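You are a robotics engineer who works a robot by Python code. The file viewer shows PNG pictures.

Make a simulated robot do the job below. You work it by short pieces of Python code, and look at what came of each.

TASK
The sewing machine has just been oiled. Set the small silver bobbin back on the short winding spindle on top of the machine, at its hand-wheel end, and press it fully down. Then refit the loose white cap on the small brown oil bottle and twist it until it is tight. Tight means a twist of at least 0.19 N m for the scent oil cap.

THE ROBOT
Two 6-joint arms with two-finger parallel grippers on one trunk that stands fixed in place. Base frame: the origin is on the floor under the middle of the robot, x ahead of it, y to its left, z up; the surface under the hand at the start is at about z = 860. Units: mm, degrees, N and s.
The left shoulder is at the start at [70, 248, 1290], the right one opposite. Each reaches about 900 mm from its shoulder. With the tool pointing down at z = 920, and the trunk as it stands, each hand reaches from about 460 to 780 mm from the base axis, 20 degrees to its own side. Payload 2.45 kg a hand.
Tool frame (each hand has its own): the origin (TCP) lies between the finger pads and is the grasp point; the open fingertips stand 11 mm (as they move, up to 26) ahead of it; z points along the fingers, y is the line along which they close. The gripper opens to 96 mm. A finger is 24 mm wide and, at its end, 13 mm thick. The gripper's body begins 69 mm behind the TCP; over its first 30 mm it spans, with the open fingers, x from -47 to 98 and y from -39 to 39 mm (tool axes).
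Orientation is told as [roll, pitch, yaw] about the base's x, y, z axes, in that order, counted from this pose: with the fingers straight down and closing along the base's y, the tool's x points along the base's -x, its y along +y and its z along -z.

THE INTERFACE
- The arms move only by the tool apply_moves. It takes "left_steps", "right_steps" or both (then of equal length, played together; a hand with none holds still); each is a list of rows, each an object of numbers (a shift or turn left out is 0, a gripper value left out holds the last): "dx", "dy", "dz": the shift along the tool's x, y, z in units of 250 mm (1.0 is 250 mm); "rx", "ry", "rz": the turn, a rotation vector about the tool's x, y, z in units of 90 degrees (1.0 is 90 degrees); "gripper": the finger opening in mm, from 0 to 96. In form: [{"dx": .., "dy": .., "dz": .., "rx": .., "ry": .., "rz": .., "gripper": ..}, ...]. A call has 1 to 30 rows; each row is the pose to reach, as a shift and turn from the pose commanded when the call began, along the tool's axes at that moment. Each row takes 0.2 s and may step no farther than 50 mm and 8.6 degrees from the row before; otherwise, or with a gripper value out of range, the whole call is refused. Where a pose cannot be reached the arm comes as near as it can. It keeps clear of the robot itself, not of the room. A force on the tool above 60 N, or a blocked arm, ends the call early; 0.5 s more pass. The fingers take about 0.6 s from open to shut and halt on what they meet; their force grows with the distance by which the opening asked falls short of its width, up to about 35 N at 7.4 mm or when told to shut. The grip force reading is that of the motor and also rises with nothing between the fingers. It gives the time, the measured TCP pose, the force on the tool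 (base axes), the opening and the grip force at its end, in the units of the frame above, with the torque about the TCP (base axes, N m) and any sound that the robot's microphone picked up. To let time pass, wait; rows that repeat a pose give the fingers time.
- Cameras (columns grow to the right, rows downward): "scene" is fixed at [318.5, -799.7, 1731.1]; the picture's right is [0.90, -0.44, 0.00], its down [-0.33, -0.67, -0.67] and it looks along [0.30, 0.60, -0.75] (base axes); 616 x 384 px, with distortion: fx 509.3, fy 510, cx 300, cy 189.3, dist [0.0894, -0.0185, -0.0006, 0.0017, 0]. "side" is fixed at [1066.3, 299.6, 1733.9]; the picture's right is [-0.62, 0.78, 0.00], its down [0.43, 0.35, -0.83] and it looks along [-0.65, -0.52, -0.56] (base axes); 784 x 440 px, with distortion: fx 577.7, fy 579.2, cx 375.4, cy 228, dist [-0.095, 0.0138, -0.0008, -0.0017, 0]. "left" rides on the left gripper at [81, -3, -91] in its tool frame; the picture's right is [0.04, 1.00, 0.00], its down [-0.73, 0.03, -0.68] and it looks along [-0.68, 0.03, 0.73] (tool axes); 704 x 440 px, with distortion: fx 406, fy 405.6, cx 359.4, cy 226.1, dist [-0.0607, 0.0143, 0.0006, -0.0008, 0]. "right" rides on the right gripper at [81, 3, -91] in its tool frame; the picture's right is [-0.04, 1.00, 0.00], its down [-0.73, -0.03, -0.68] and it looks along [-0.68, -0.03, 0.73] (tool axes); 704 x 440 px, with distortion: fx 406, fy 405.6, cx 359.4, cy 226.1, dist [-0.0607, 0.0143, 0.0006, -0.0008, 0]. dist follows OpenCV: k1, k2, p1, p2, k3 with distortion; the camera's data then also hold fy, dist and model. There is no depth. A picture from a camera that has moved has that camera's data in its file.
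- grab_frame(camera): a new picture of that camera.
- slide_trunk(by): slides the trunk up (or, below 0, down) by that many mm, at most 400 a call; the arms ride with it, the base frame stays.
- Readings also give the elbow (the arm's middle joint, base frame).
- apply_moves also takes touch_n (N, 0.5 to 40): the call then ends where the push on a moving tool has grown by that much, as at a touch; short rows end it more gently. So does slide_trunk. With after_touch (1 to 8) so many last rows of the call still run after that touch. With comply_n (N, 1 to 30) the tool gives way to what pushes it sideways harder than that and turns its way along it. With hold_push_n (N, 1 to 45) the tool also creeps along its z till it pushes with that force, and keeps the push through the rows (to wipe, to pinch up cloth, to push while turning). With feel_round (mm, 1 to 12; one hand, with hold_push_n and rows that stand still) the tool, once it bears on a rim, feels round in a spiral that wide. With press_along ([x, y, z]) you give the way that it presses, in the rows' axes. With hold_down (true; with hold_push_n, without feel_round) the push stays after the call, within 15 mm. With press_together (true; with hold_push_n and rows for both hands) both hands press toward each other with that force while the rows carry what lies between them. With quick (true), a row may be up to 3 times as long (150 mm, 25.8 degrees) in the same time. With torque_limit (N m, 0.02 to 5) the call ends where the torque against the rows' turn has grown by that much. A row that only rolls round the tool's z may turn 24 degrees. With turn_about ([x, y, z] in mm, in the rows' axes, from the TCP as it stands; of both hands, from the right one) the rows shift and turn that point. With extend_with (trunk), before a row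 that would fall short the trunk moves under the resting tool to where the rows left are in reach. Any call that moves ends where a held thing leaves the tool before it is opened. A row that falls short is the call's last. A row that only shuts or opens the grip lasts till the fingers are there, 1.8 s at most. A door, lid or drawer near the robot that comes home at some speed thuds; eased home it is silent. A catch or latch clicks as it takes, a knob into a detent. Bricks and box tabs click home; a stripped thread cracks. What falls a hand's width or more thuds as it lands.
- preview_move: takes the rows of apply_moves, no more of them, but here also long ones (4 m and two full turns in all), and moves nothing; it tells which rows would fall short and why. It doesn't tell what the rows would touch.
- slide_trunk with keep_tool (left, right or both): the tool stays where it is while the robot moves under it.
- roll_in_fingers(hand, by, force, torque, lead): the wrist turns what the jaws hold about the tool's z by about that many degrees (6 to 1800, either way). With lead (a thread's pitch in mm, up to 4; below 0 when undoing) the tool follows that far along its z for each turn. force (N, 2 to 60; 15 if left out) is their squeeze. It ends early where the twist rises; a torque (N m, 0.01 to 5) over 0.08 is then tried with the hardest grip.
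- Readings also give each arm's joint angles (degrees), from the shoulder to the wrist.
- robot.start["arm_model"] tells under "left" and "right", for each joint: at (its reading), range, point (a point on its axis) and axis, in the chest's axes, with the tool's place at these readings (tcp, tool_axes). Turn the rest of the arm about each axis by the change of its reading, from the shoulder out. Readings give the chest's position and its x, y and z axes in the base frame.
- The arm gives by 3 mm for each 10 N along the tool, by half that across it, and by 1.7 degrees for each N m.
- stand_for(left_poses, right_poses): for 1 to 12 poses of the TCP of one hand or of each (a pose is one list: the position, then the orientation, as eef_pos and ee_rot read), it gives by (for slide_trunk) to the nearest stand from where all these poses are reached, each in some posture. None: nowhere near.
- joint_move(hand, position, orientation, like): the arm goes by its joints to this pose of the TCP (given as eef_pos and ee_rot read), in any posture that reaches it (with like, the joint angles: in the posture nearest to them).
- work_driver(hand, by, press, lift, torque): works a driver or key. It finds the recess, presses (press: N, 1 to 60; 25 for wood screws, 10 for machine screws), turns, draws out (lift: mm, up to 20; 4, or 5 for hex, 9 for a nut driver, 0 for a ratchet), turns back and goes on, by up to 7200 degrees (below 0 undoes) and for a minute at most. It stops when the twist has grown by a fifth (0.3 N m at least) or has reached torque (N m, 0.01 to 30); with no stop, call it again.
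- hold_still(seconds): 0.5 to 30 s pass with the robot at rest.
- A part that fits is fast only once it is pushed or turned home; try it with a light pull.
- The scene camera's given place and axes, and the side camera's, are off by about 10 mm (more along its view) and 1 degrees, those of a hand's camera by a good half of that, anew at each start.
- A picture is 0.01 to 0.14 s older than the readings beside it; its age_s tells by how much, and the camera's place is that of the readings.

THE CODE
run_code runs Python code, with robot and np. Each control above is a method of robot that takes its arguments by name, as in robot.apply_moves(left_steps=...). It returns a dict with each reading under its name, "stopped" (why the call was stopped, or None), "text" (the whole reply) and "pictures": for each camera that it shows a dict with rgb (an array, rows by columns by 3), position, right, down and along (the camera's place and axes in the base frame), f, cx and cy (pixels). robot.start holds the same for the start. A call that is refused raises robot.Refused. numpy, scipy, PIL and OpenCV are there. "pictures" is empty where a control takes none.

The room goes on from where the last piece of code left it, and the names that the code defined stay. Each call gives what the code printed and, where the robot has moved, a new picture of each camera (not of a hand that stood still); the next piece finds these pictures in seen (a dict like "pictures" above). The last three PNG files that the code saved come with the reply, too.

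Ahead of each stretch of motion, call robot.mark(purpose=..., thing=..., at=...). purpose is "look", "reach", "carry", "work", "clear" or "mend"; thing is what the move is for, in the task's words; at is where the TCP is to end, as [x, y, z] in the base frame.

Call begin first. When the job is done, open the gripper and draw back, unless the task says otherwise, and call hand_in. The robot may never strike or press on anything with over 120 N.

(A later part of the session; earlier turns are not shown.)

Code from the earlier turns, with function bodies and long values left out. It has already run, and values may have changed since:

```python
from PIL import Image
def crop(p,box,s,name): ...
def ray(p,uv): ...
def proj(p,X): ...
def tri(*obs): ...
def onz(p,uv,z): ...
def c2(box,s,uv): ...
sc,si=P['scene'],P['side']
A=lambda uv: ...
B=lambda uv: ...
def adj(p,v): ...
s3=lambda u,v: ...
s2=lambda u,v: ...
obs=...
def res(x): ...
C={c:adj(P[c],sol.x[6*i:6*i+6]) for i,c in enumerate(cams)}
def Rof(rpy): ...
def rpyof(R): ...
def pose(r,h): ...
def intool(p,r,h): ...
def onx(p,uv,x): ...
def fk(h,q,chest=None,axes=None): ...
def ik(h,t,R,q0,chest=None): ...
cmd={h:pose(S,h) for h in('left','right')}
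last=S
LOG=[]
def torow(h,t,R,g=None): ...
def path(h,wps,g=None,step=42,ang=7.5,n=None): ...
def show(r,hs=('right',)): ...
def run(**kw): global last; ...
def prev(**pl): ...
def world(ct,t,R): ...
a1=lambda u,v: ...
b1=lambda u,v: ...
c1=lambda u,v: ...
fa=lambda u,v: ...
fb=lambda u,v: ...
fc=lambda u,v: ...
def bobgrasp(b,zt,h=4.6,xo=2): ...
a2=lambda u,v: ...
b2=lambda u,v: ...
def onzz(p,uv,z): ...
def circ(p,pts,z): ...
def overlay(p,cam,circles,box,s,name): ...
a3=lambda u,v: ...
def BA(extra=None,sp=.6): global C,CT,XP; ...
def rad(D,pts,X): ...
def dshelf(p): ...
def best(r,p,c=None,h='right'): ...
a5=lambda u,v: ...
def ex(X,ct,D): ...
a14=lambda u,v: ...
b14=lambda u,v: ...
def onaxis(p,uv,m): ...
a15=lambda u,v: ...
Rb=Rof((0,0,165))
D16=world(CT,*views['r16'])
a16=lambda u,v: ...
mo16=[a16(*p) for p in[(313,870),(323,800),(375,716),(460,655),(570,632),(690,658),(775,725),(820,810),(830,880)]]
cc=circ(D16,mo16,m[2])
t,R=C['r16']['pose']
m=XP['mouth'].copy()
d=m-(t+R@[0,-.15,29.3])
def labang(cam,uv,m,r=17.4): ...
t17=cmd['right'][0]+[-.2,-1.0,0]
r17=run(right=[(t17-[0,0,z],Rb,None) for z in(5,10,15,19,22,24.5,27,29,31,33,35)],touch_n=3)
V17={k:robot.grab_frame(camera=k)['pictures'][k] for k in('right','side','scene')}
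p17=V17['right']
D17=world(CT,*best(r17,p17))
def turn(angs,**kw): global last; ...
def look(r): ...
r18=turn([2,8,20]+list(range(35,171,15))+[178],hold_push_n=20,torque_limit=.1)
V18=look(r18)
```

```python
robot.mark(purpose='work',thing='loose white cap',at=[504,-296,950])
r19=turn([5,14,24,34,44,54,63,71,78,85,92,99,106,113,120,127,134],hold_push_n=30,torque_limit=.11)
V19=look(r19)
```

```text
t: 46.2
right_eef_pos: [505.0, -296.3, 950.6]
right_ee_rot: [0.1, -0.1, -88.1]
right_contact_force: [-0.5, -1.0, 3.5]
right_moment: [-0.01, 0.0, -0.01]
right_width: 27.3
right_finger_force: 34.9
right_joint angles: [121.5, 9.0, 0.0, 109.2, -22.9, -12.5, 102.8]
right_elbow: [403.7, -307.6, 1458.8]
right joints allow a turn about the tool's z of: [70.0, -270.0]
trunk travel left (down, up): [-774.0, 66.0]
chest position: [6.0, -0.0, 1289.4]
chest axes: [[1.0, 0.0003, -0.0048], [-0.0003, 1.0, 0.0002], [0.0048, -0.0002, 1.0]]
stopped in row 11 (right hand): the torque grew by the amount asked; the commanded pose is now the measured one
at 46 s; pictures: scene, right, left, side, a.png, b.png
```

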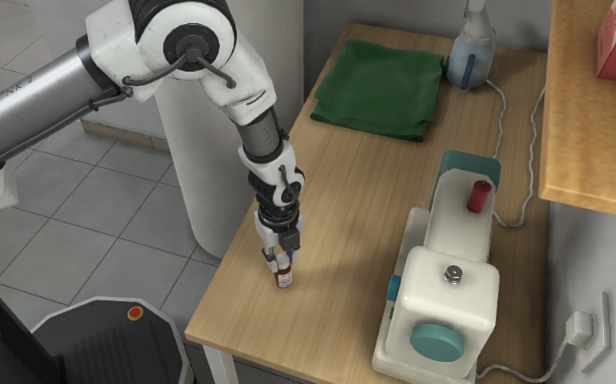

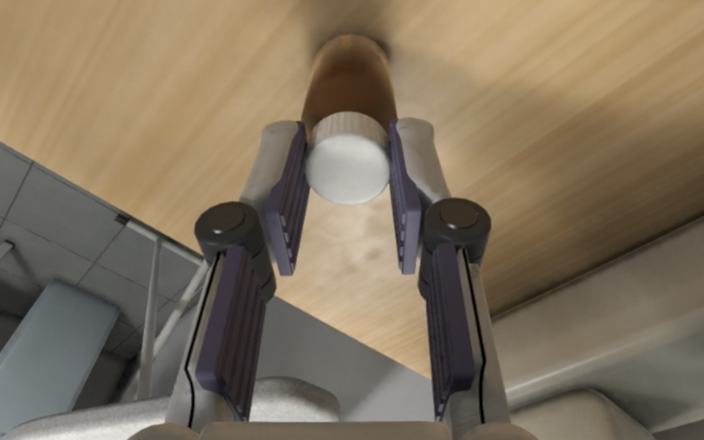

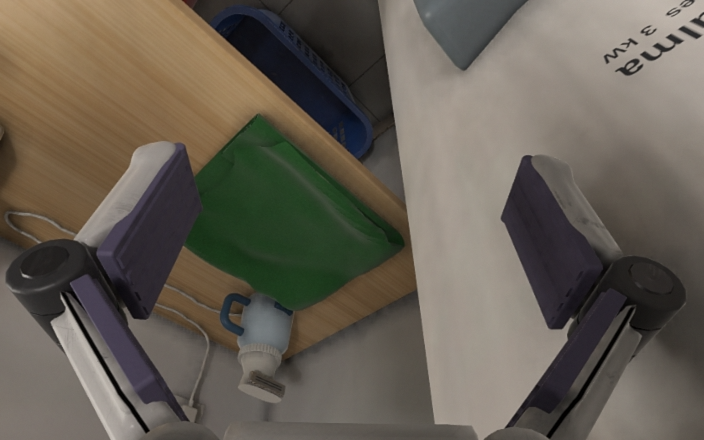

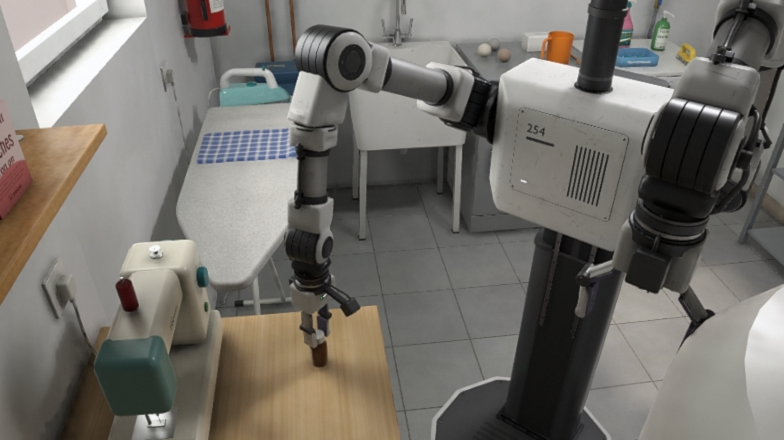

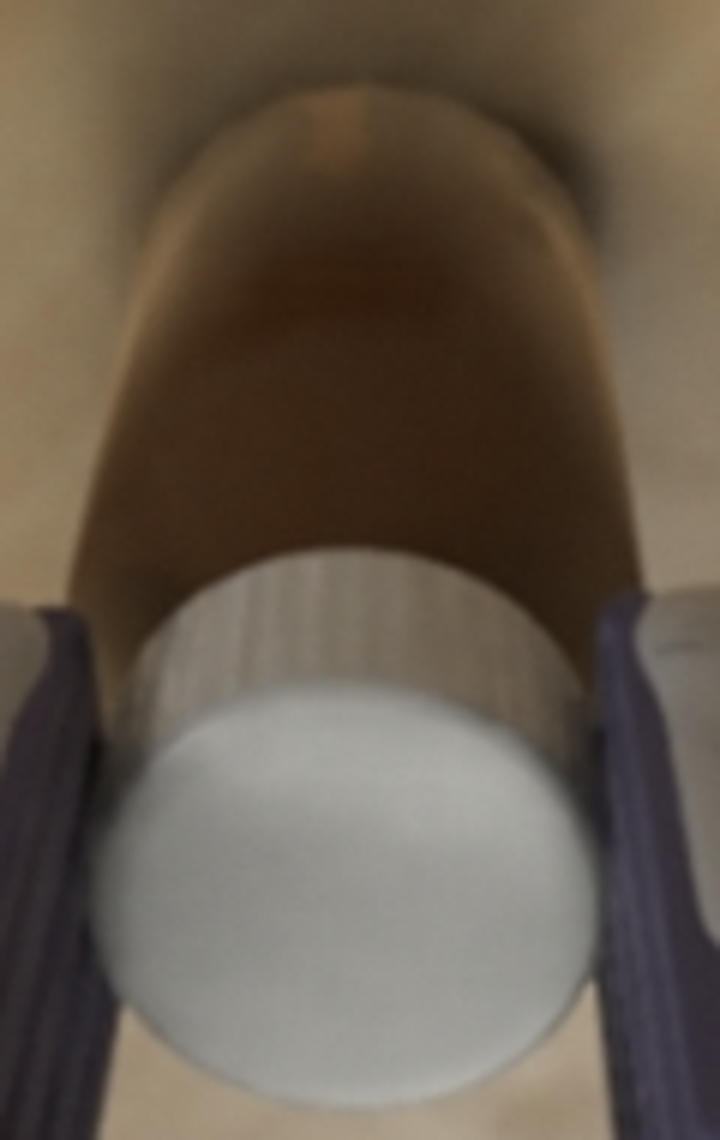

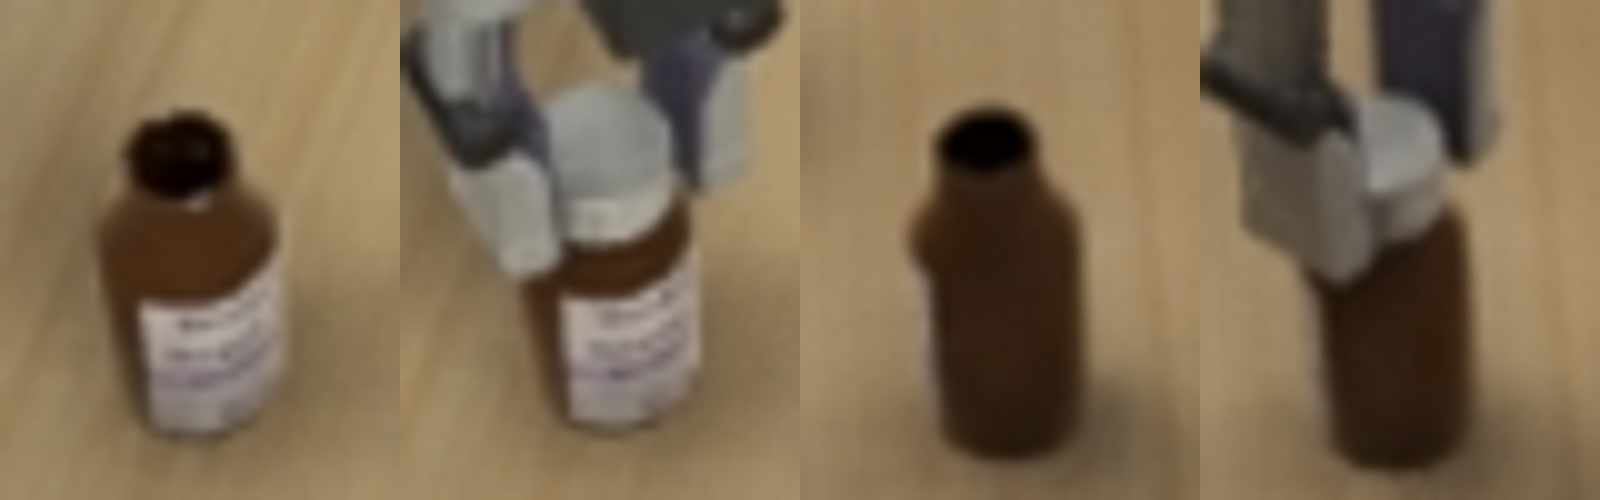

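```python
robot.mark(purpose='work',thing='loose white cap',at=[505,-296,950])
r20=turn([.01,.03,.06,.1,.6]+[round(x,1) for x in np.arange(2,26.1,1.5)],hold_push_n=38,torque_limit=.26)
V20=look(r20)
```

```text
t: 49.2
right_eef_pos: [508.4, -296.7, 949.3]
right_ee_rot: [0.5, -0.2, -94.0]
right_contact_force: [-0.4, 1.1, 6.4]
right_moment: [0.08, 0.11, 0.02]
right_width: 27.3
right_finger_force: 35.2
right_joint angles: [121.4, 9.0, 0.0, 109.0, -23.0, -12.4, 108.7]
right_elbow: [402.4, -307.7, 1455.5]
right joints allow a turn about the tool's z of: [60.0, -280.0]
trunk travel left (down, up): [-774.0, 66.0]
chest position: [5.7, -0.1, 1288.4]
chest axes: [[1.0, 0.0002, -0.0042], [-0.0002, 1.0, 0.0], [0.0042, 0.0, 1.0]]
stopped in row 10 (right hand): the torque grew by the amount asked; the commanded pose is now the measured one
at 49 s; pictures: scene, right, side, a.png, b.png
```

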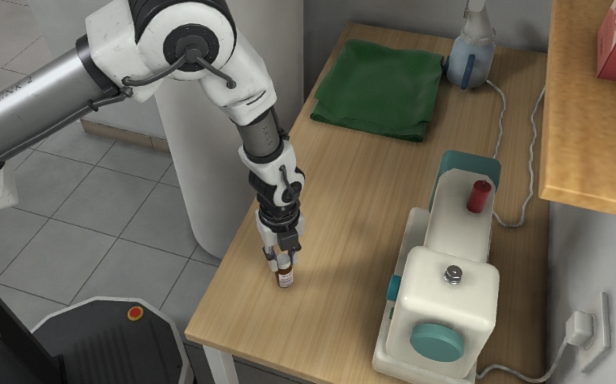

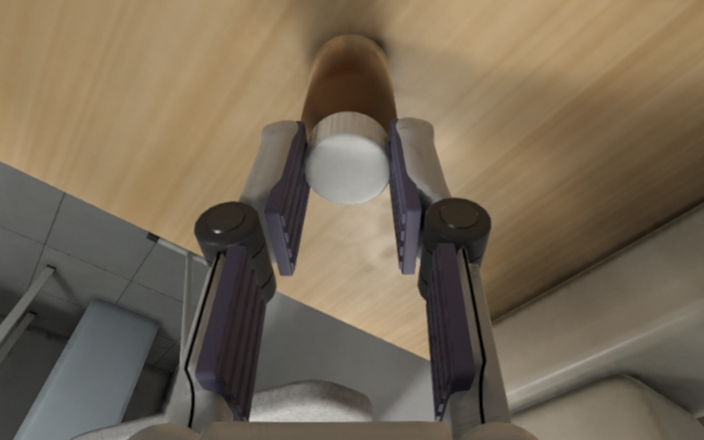

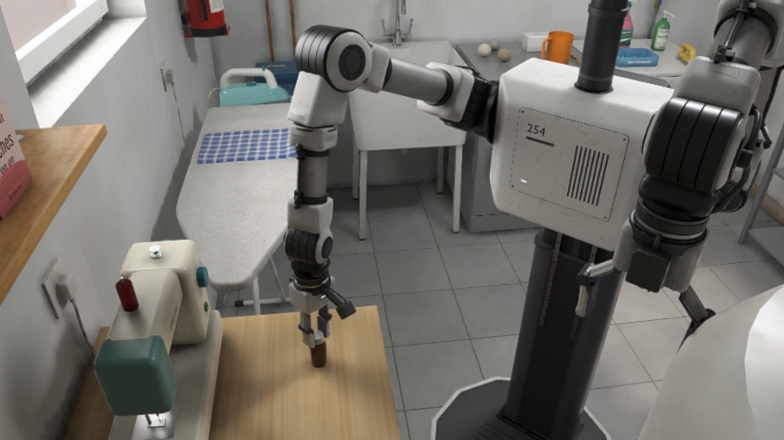

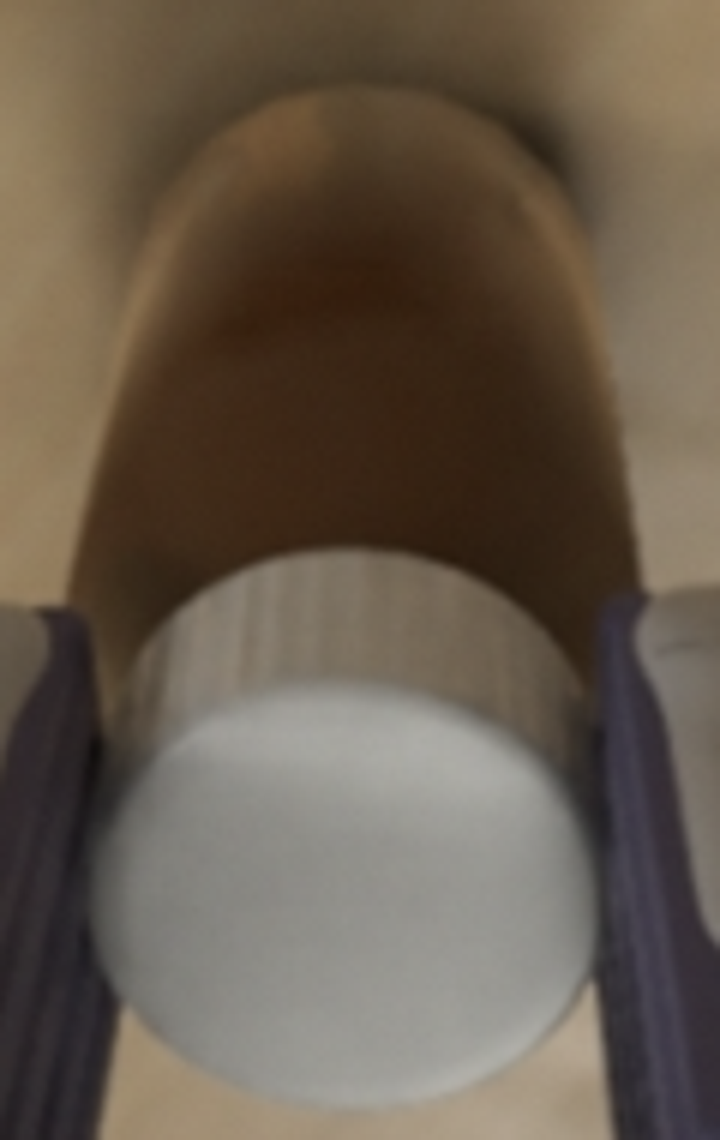

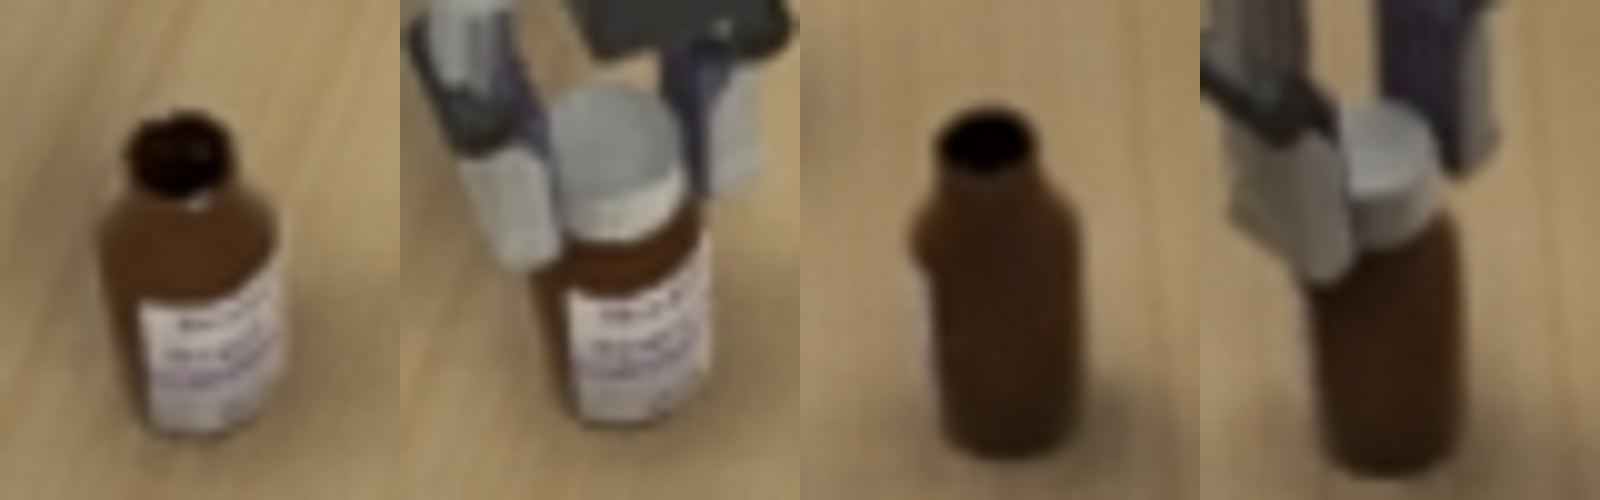

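```python
robot.mark(purpose='work',thing='loose white cap',at=[508,-297,949])
r21=turn([.01,.03,.06,.1,.8,1.8,2.8,3.6,4.2,4.6],hold_push_n=38,torque_limit=.36)
V21=look(r21)
```

```text
t: 52.2
right_eef_pos: [508.1, -296.4, 949.1]
right_ee_rot: [1.0, -0.2, -97.7]
right_contact_force: [-0.6, -0.3, 36.6]
right_moment: [0.03, 0.2, 0.08]
right_width: 27.3
right_finger_force: 35.0
right_joint angles: [120.8, 9.0, 0.0, 108.3, -23.3, -12.2, 112.9]
right_elbow: [403.9, -309.4, 1452.4]
right joints allow a turn about the tool's z of: [60.0, -280.0]
trunk travel left (down, up): [-774.0, 66.0]
chest position: [1.2, 2.1, 1289.2]
chest axes: [[1.0, 0.0, -0.0004], [0.0, 1.0, -0.0017], [0.0004, 0.0017, 1.0]]
at 52 s; pictures: scene, right, left, side, a.png, b.png
```

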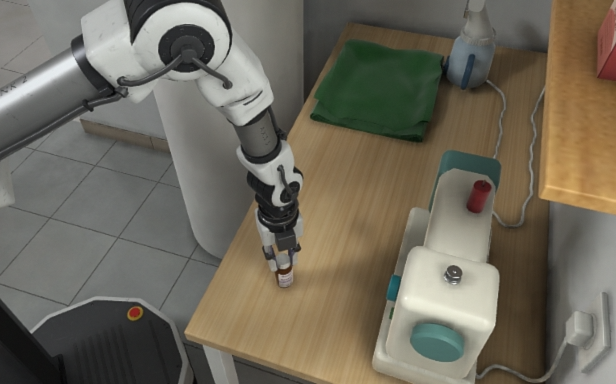

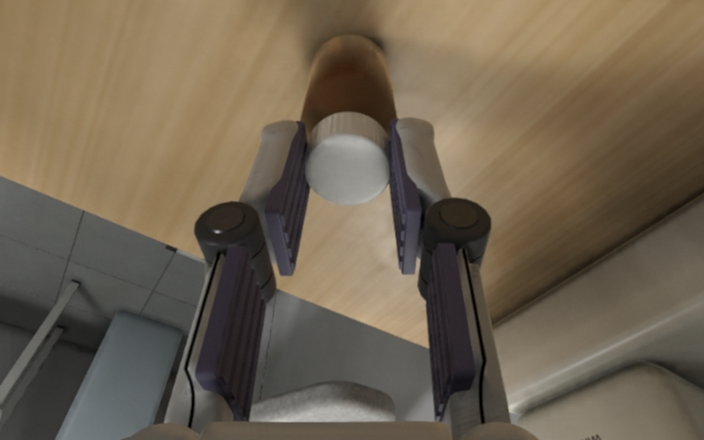

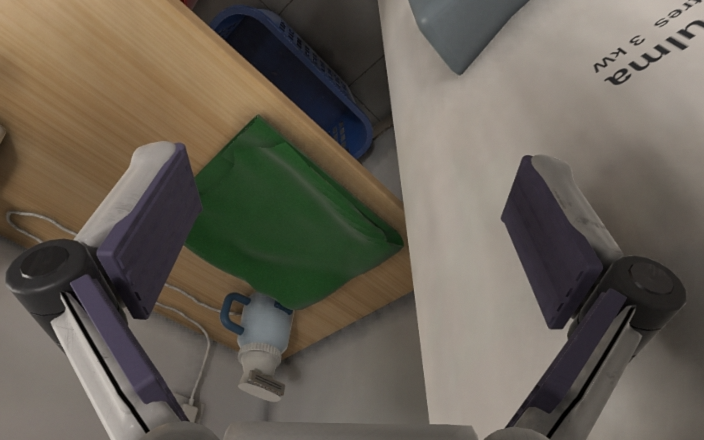

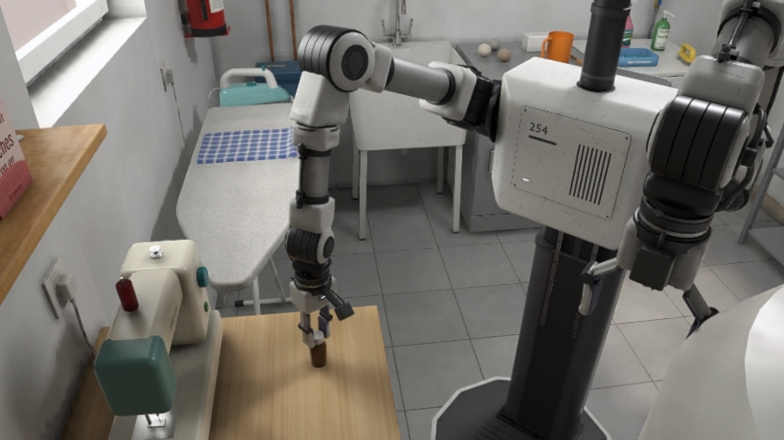

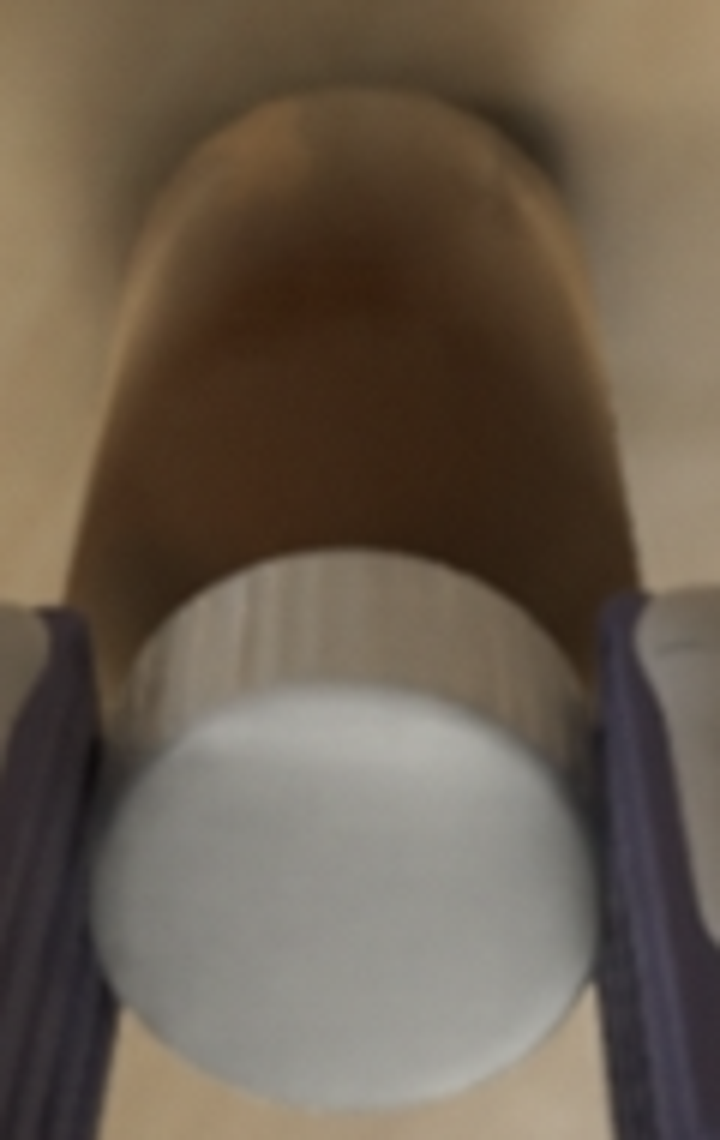

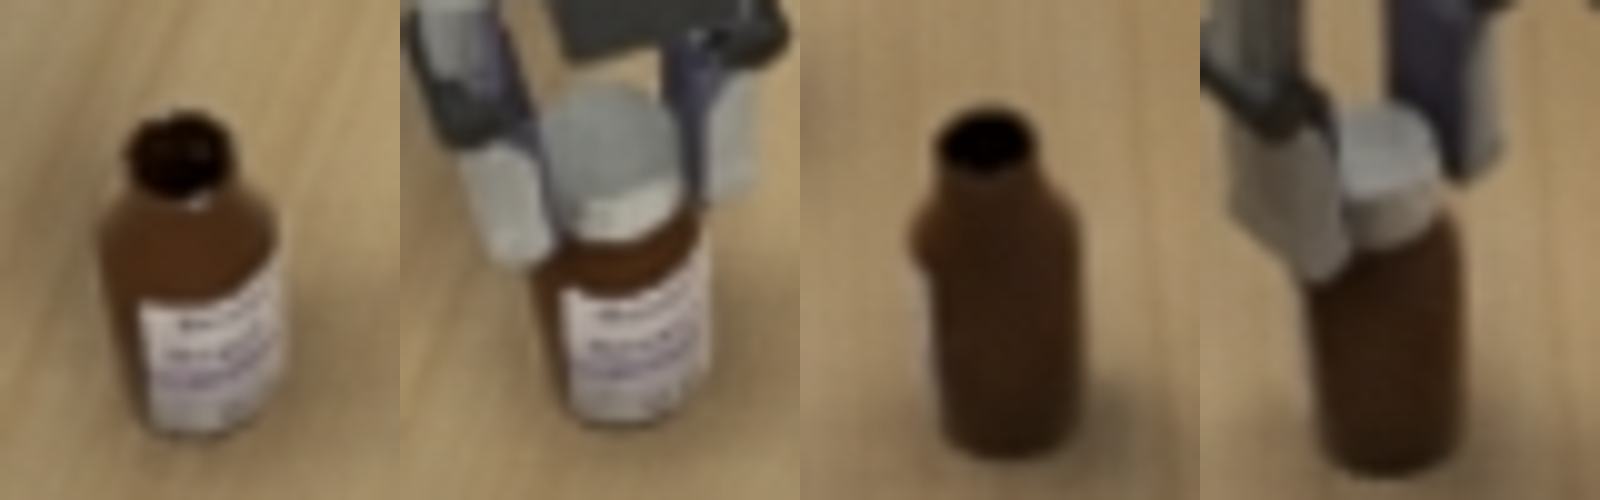

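```python
from scipy.ndimage import map_coordinates, gaussian_filter
def unwrap(p,cam,c,r,zs,angs):
    X=np.array([[c[0]+r*np.cos(a),c[1]+r*np.sin(a),z] for z in zs for a in np.radians(angs)])
    uv=proj(cam,X);return np.stack([map_coordinates(p['rgb'][...,k].astype(float),[uv[:,1],uv[:,0]],order=3) for k in range(3)],-1).reshape(len(zs),len(angs),3)
rows=[]
for V in(V17,V18,V19,V20,V21):
    U=unwrap(V['right'],CT,(0,-.15),13.6,np.linspace(19,27,40),np.linspace(-55,55,1100)).mean(-1)
    U=U-gaussian_filter(U,(0,60));rows.append(np.clip(128+U*10,0,255));rows.append(np.zeros((4,1100)))
Image.fromarray(np.vstack(rows).astype(np.uint8)).save('a.png')
ims=[]
for V in(V19,V20,V21):
    im=np.array(Image.fromarray(V['right']['rgb']).crop((300,25,400,125)).resize((600,600),Image.BICUBIC)).astype(float)
    ims.append(np.clip((im-30)*2.2,0,255))
Image.fromarray(np.hstack(ims).astype(np.uint8)).save('b.png')
# label edges and silhouette in the scene camera
def edges(p):
    im=p['rgb'].astype(float);out=[]
    for y in range(277,285):
        xs=np.arange(266,298,.05);bl=map_coordinates(im[...,2],[y+0*xs,xs],order=3);g=map_coordinates(im[...,1],[y+0*xs,xs],order=3)
        i=np.argmin(g);hi=bl[i:i+120].max();j=i+np.argmax(bl[i:]>(bl[i]+hi)/2)
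        k=i-np.argmax(g[:i][::-1]>(g[i]+g[max(0,i-80)])/2)
        out.append((xs[k],xs[j]))
    return np.mean(out,0)
for n,p in(('start',sc),('17',V17['scene']),('18',V18['scene']),('19',V19['scene']),('20',V20['scene']),('21',V21['scene'])):
    e=edges(p);print(n,e.round(2),round(e[1]-e[0],2))
print('px per deg',(proj(C['scene'],m+[17.4*np.cos(np.radians(-144)),17.4*np.sin(np.radians(-144)),-50])-proj(C['scene'],m+[17.4*np.cos(np.radians(-145)),17.4*np.sin(np.radians(-145)),-50])))
print(r21['text'])
```

```text
start [273.32 276.24] 2.92
17 [274.28 277.06] 2.78
18 [274.04 276.75] 2.71
19 [275.23 278.23] 3.0
20 [276.28 278.86] 2.58
21 [276.18 278.47] 2.29
px per deg [0.13669688 0.06540041]
t: 52.2
left_eef_pos: [561.3, 251.2, 1321.9]
left_ee_rot: [-0.1, 0.0, 0.0]
left_contact_force: [0.6, 0.3, -0.1]
left_moment: [-0.02, 0.01, 0.02]
left_width: 95.9
left_finger_force: 0.1
left_joint angles: [154.5, 0.0, 0.0, 86.1, 0.0, -68.3, 0.0]
left_elbow: [261.7, 247.2, 1617.6]
right_eef_pos: [508.1, -296.4, 949.1]
right_ee_rot: [1.0, -0.2, -97.7]
right_contact_force: [-0.6, -0.3, 36.6]
right_moment: [0.03, 0.2, 0.08]
right_width: 27.3
right_finger_force: 35.0
right_joint angles: [120.8, 9.0, 0.0, 108.3, -23.3, -12.2, 112.9]
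right_elbow: [403.9, -309.4, 1452.4]
right joints allow a turn about the tool's z of: [60.0, -280.0]
trunk travel left (down, up): [-774.0, 66.0]
chest position: [1.2, 2.1, 1289.2]
chest axes: [[1.0, 0.0, -0.0004], [0.0, 1.0, -0.0017], [0.0004, 0.0017, 1.0]]
at 52 s; pictures: a.png, b.png
```

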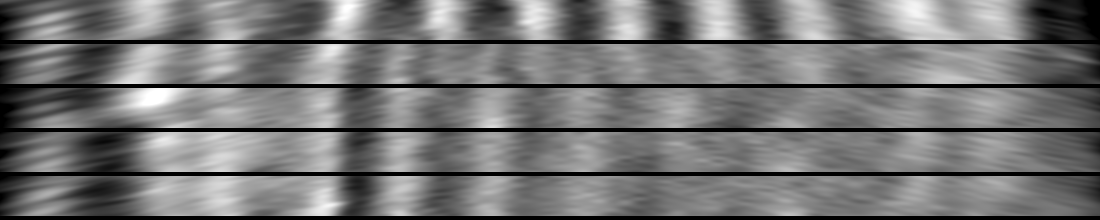

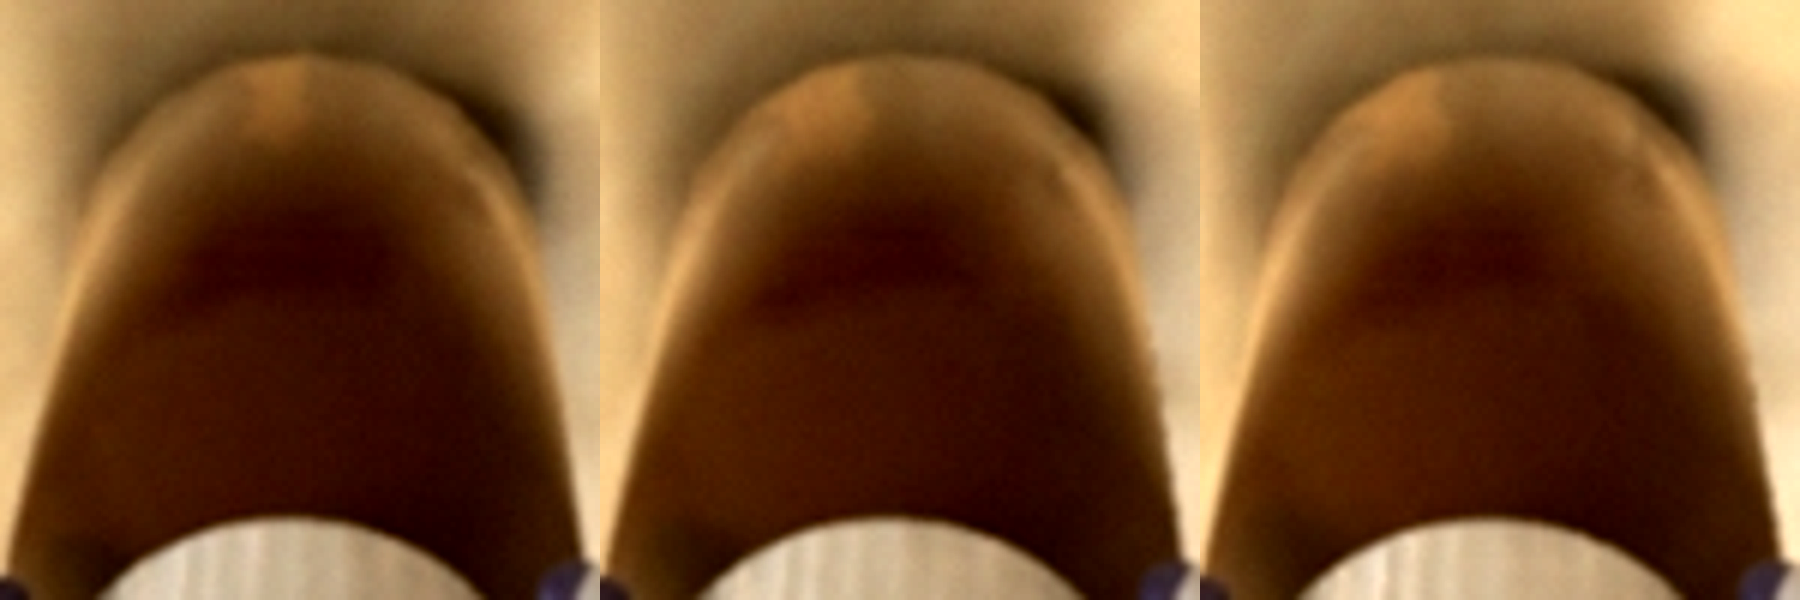

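```python
r22=robot.hold_still(seconds=.5);print('\n'.join(l for l in r22['text'].split('\n') if not l.startswith('left')))
```

```text
t: 52.7
right_eef_pos: [508.1, -296.4, 949.1]
right_ee_rot: [1.0, -0.2, -97.9]
right_contact_force: [-0.9, 0.5, 37.3]
right_mean force: [-1.02, -0.2, 36.73]
right_moment: [0.02, 0.19, 0.07]
right_width: 27.3
right_finger_force: 35.9
right_joint angles: [120.8, 9.0, 0.0, 108.3, -23.2, -12.2, 112.9]
right_elbow: [403.9, -309.4, 1452.4]
trunk travel left (down, up): [-774.0, 66.0]
chest position: [1.4, 2.0, 1289.2]
chest axes: [[1.0, 0.0, -0.0005], [0.0, 1.0, -0.0017], [0.0005, 0.0017, 1.0]]
at 53 s; pictures: scene, side
```

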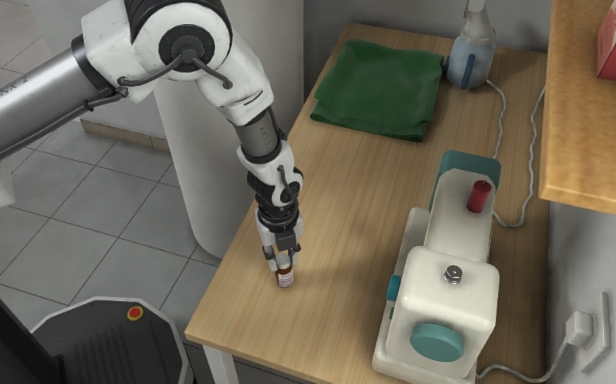

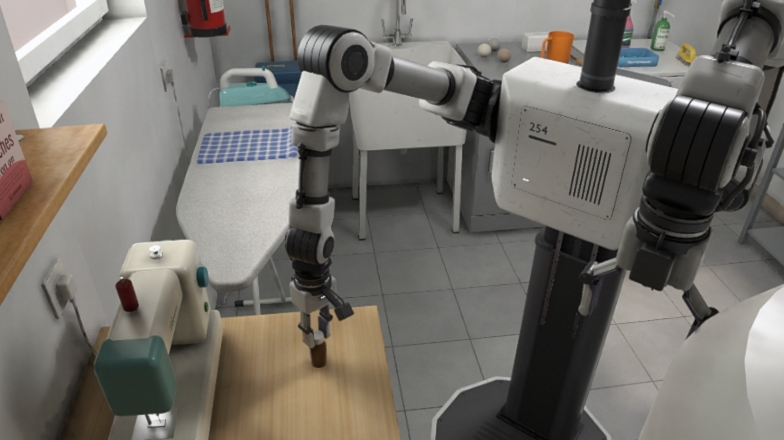

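```python
robot.mark(purpose='work',thing='loose white cap',at=[508,-296,949])
r23=turn([.01,.03,.1,1.5,3.5,6,8.5,11],hold_push_n=45,torque_limit=.23)
V23=look(r23);e=edges(V23['scene']);print(e,e[1]-e[0])
```

```text
t: 54.3
right_eef_pos: [509.9, -296.5, 949.8]
right_ee_rot: [1.0, -0.1, -99.9]
right_contact_force: [-1.4, 1.7, 6.4]
right_moment: [0.13, 0.08, 0.01]
right_width: 27.3
right_finger_force: 34.8
right_joint angles: [121.4, 9.0, 0.0, 108.9, -23.8, -12.0, 115.4]
right_elbow: [403.1, -308.9, 1456.0]
right joints allow a turn about the tool's z of: [60.0, -290.0]
trunk travel left (down, up): [-774.0, 66.0]
chest position: [5.7, -1.8, 1289.0]
chest axes: [[1.0, 0.0001, -0.0047], [-0.0001, 1.0, 0.0001], [0.0047, -0.0001, 1.0]]
stopped in row 6 (right hand): the torque grew by the amount asked; the commanded pose is now the measured one
[277.8     280.09375] 2.293750000000557
at 54 s; pictures: scene, right, left, side, a.png, b.png
```

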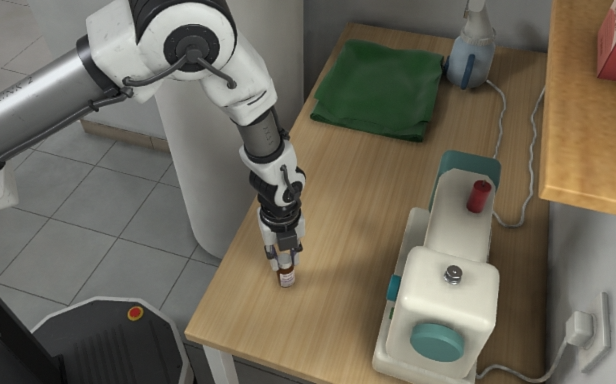

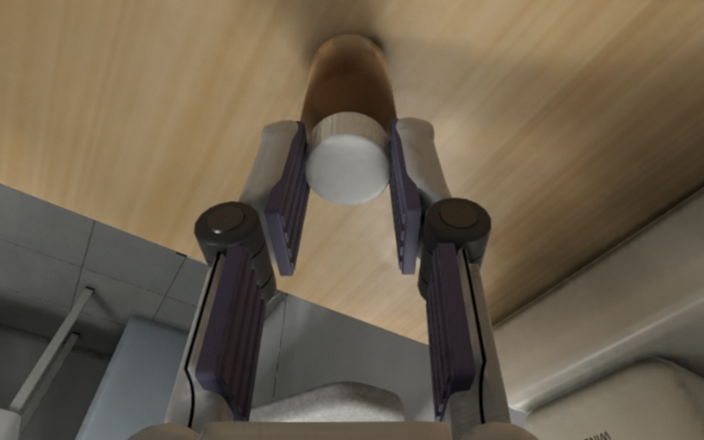

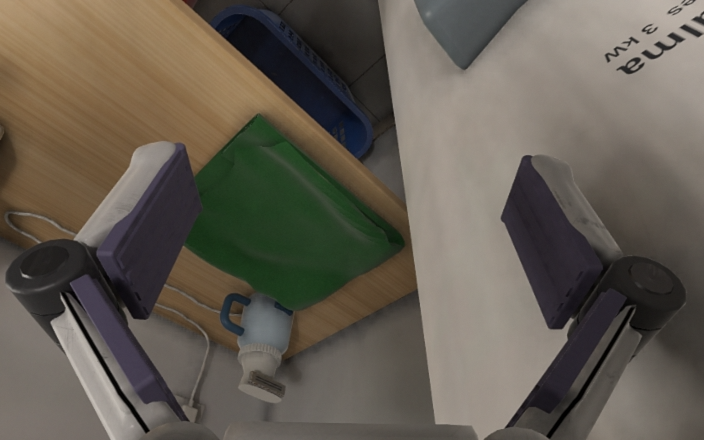

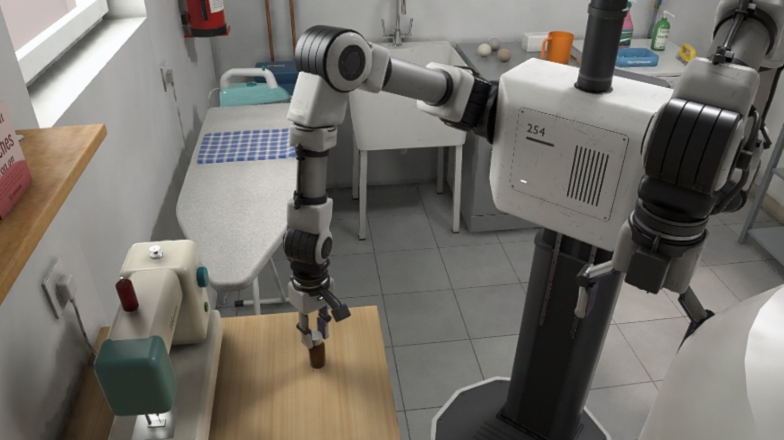

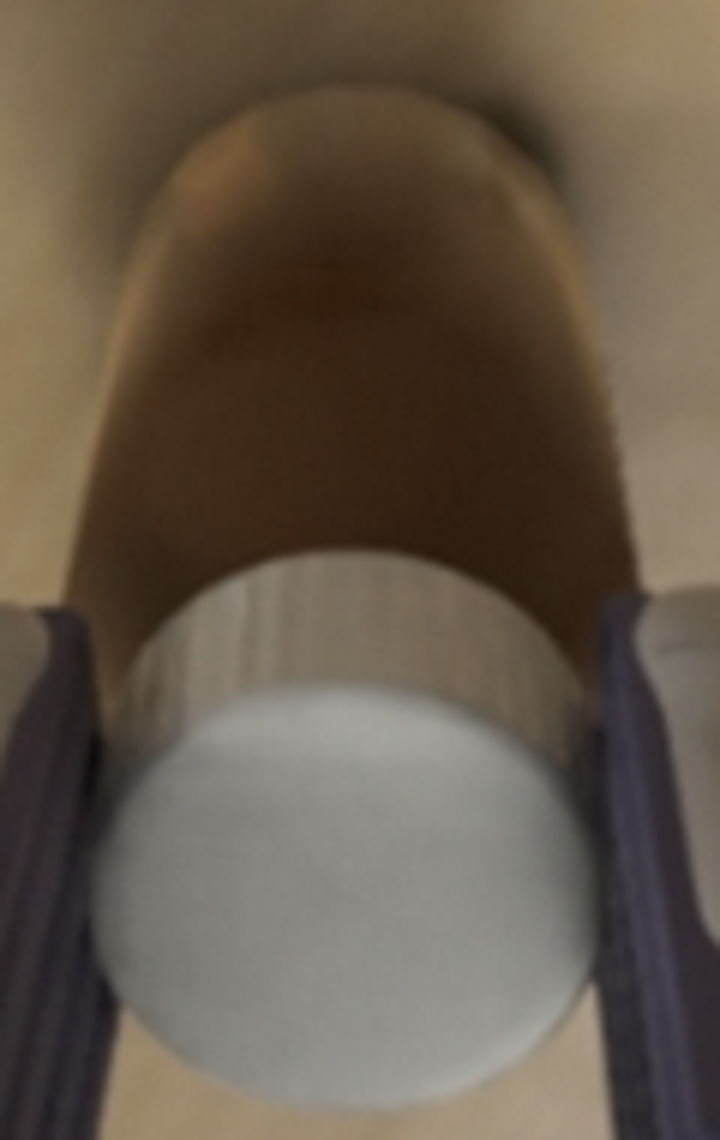

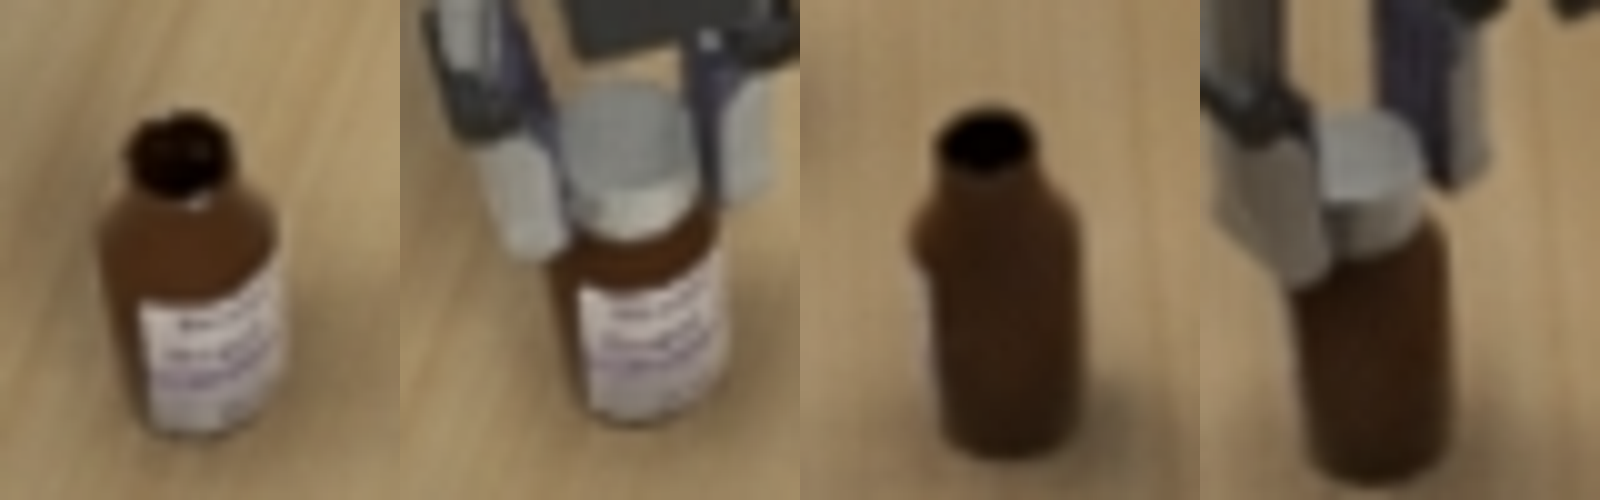

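```python
t,R=cmd['right'];t1=t+[0,0,1.7];Rv=Rof((0,0,-100));tend=t+[-15,0,125]
robot.mark(purpose='clear',thing='small brown oil bottle',at=tend.round().tolist())
r24=run(right=[(t1,R,0),(t1,R,32),(t1,R,46),(t1+[0,0,4],R,56),(t1+[0,0,20],Rv,64),(t+[-2,0,50],Rv,72),(t+[-7,0,85],Rv,80),(t+[-12,0,112],Rv,88),(tend,Rv,96)])
V24=look(r24)
crop(V24['right'],(280,0,440,130),6,'a.png')
ims=[np.array(Image.fromarray(p['rgb']).crop(b).resize((480,480),Image.BICUBIC)) for p,b in((V24['scene'],(433,255,473,295)),(V24['side'],(136,232,176,272)))]
Image.fromarray(np.hstack(ims)).save('c.png')
```

```text
t: 57.0
left_eef_pos: [564.1, 248.9, 1322.3]
left_ee_rot: [0.0, 0.1, 0.0]
left_contact_force: [-0.4, 0.1, 0.4]
left_moment: [-0.02, 0.0, 0.0]
left_width: 95.9
left_finger_force: 0.1
left_joint angles: [154.8, 0.0, 0.0, 86.5, 0.0, -68.3, 0.0]
left_elbow: [260.5, 245.8, 1618.7]
right_eef_pos: [494.7, -298.5, 1072.5]
right_ee_rot: [0.1, -0.1, -99.9]
right_contact_force: [-0.1, 1.1, 0.2]
right_moment: [-0.03, -0.01, 0.01]
right_width: 95.6
right_finger_force: 0.1
right_joint angles: [139.7, 10.7, 0.0, 115.4, -19.6, -24.9, 110.7]
right_elbow: [330.8, -318.4, 1550.5]
right joints allow a turn about the tool's z of: [60.0, -280.0]
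trunk travel left (down, up): [-774.0, 66.0]
chest position: [6.8, -0.3, 1288.4]
chest axes: [[1.0, 0.0, -0.0039], [0.0, 1.0, 0.0004], [0.0039, -0.0004, 1.0]]
at 57 s; pictures: scene, right, side, b.png, a.png, c.png
```

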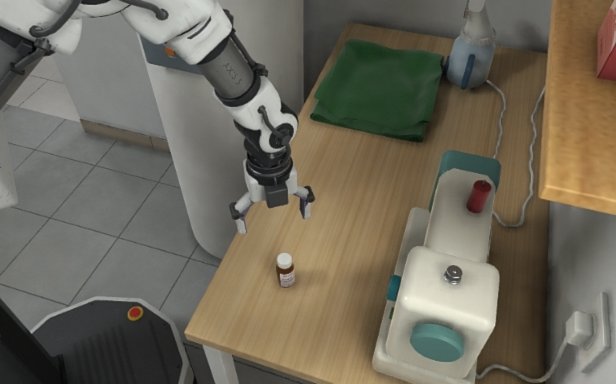

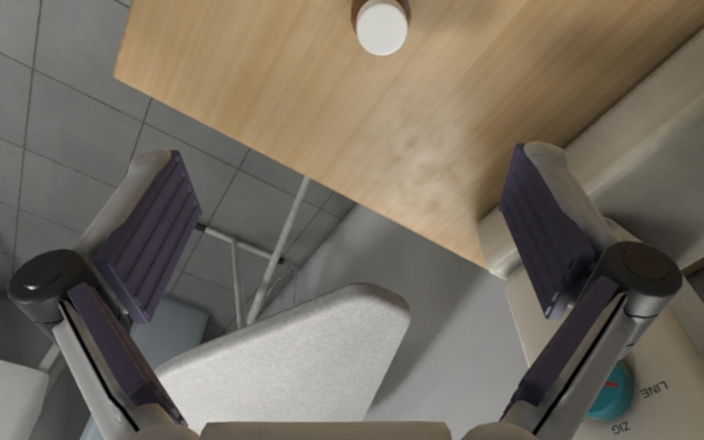

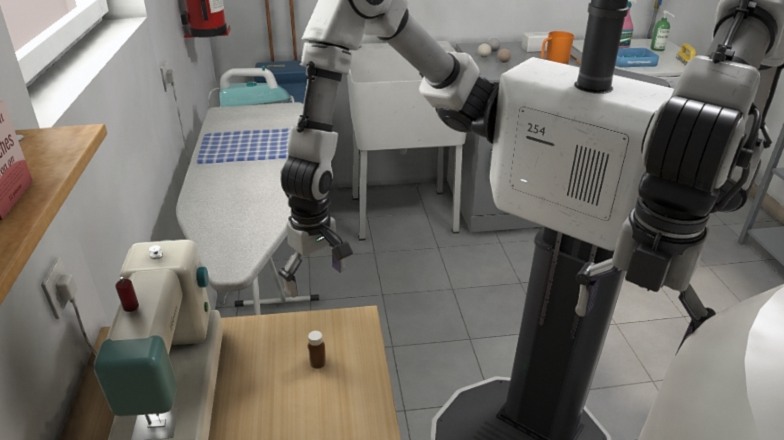

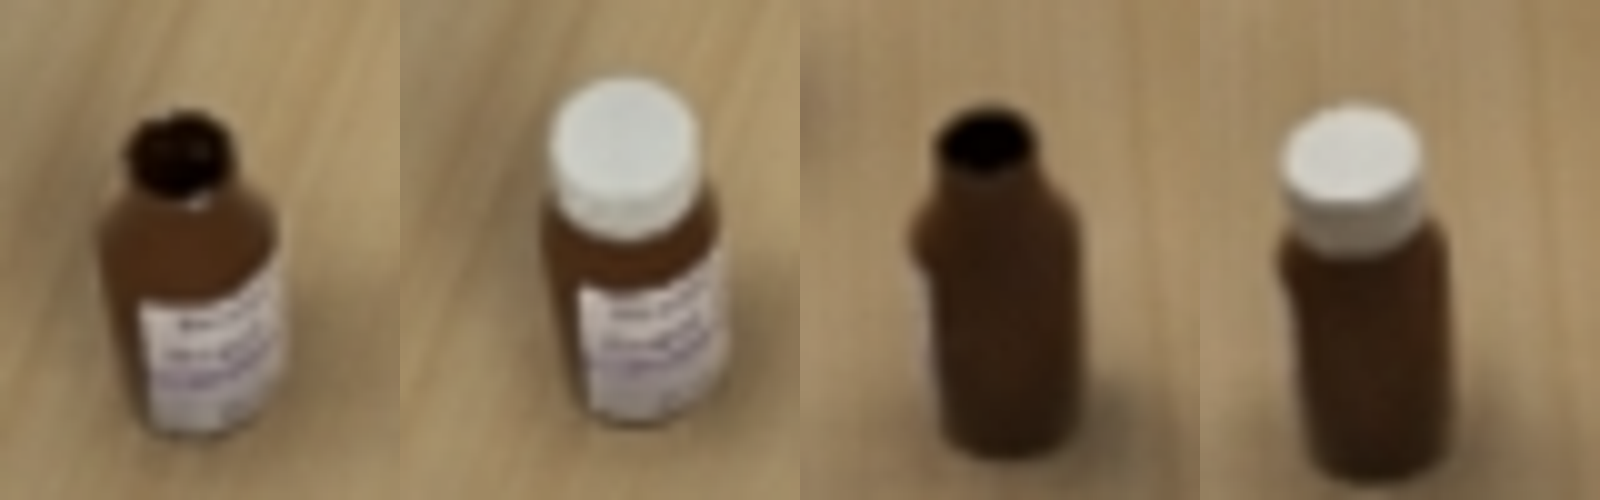

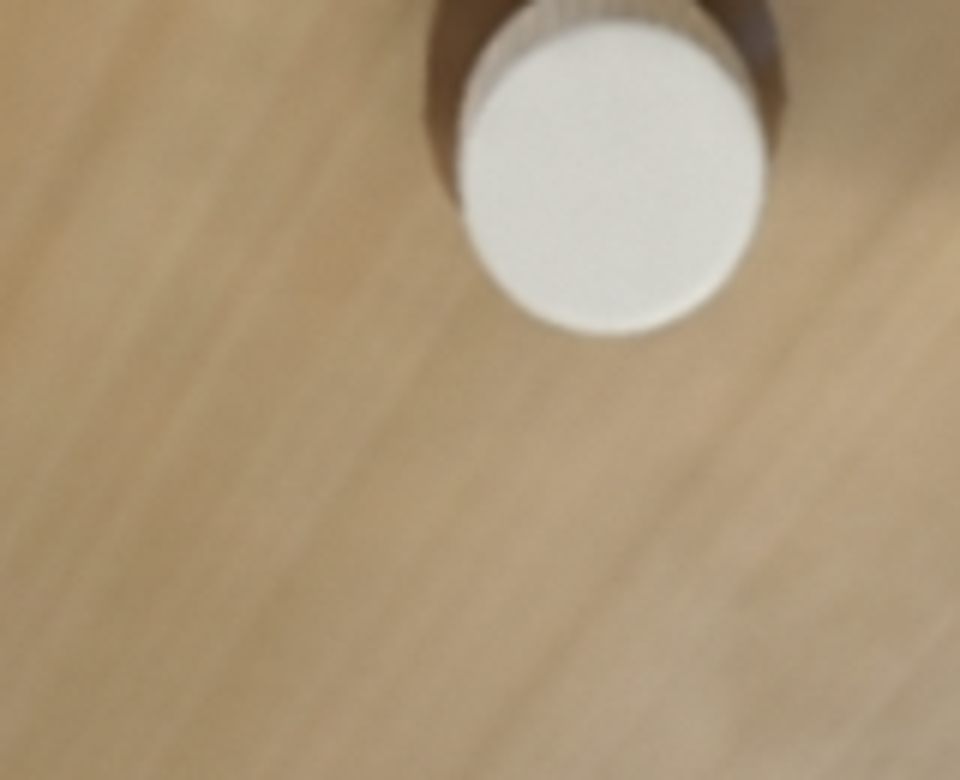

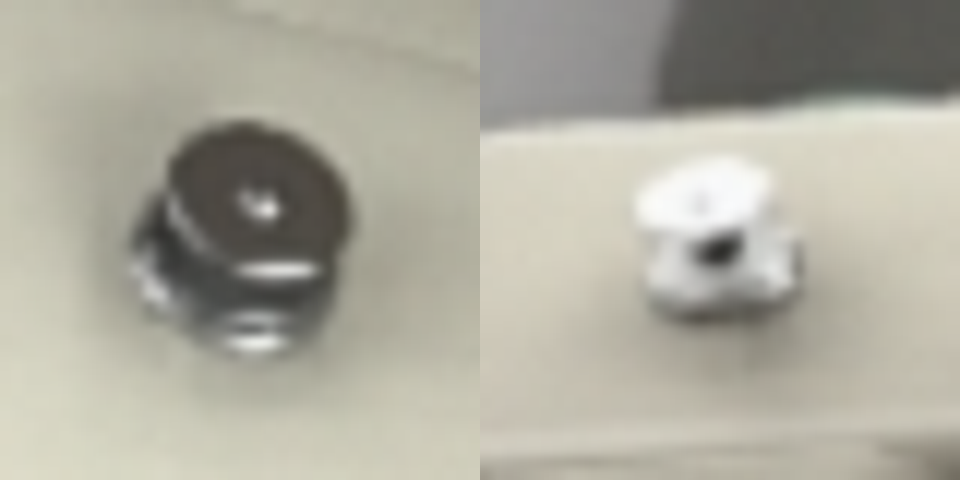

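Request:
hand_in()

```text
Handed in.
```

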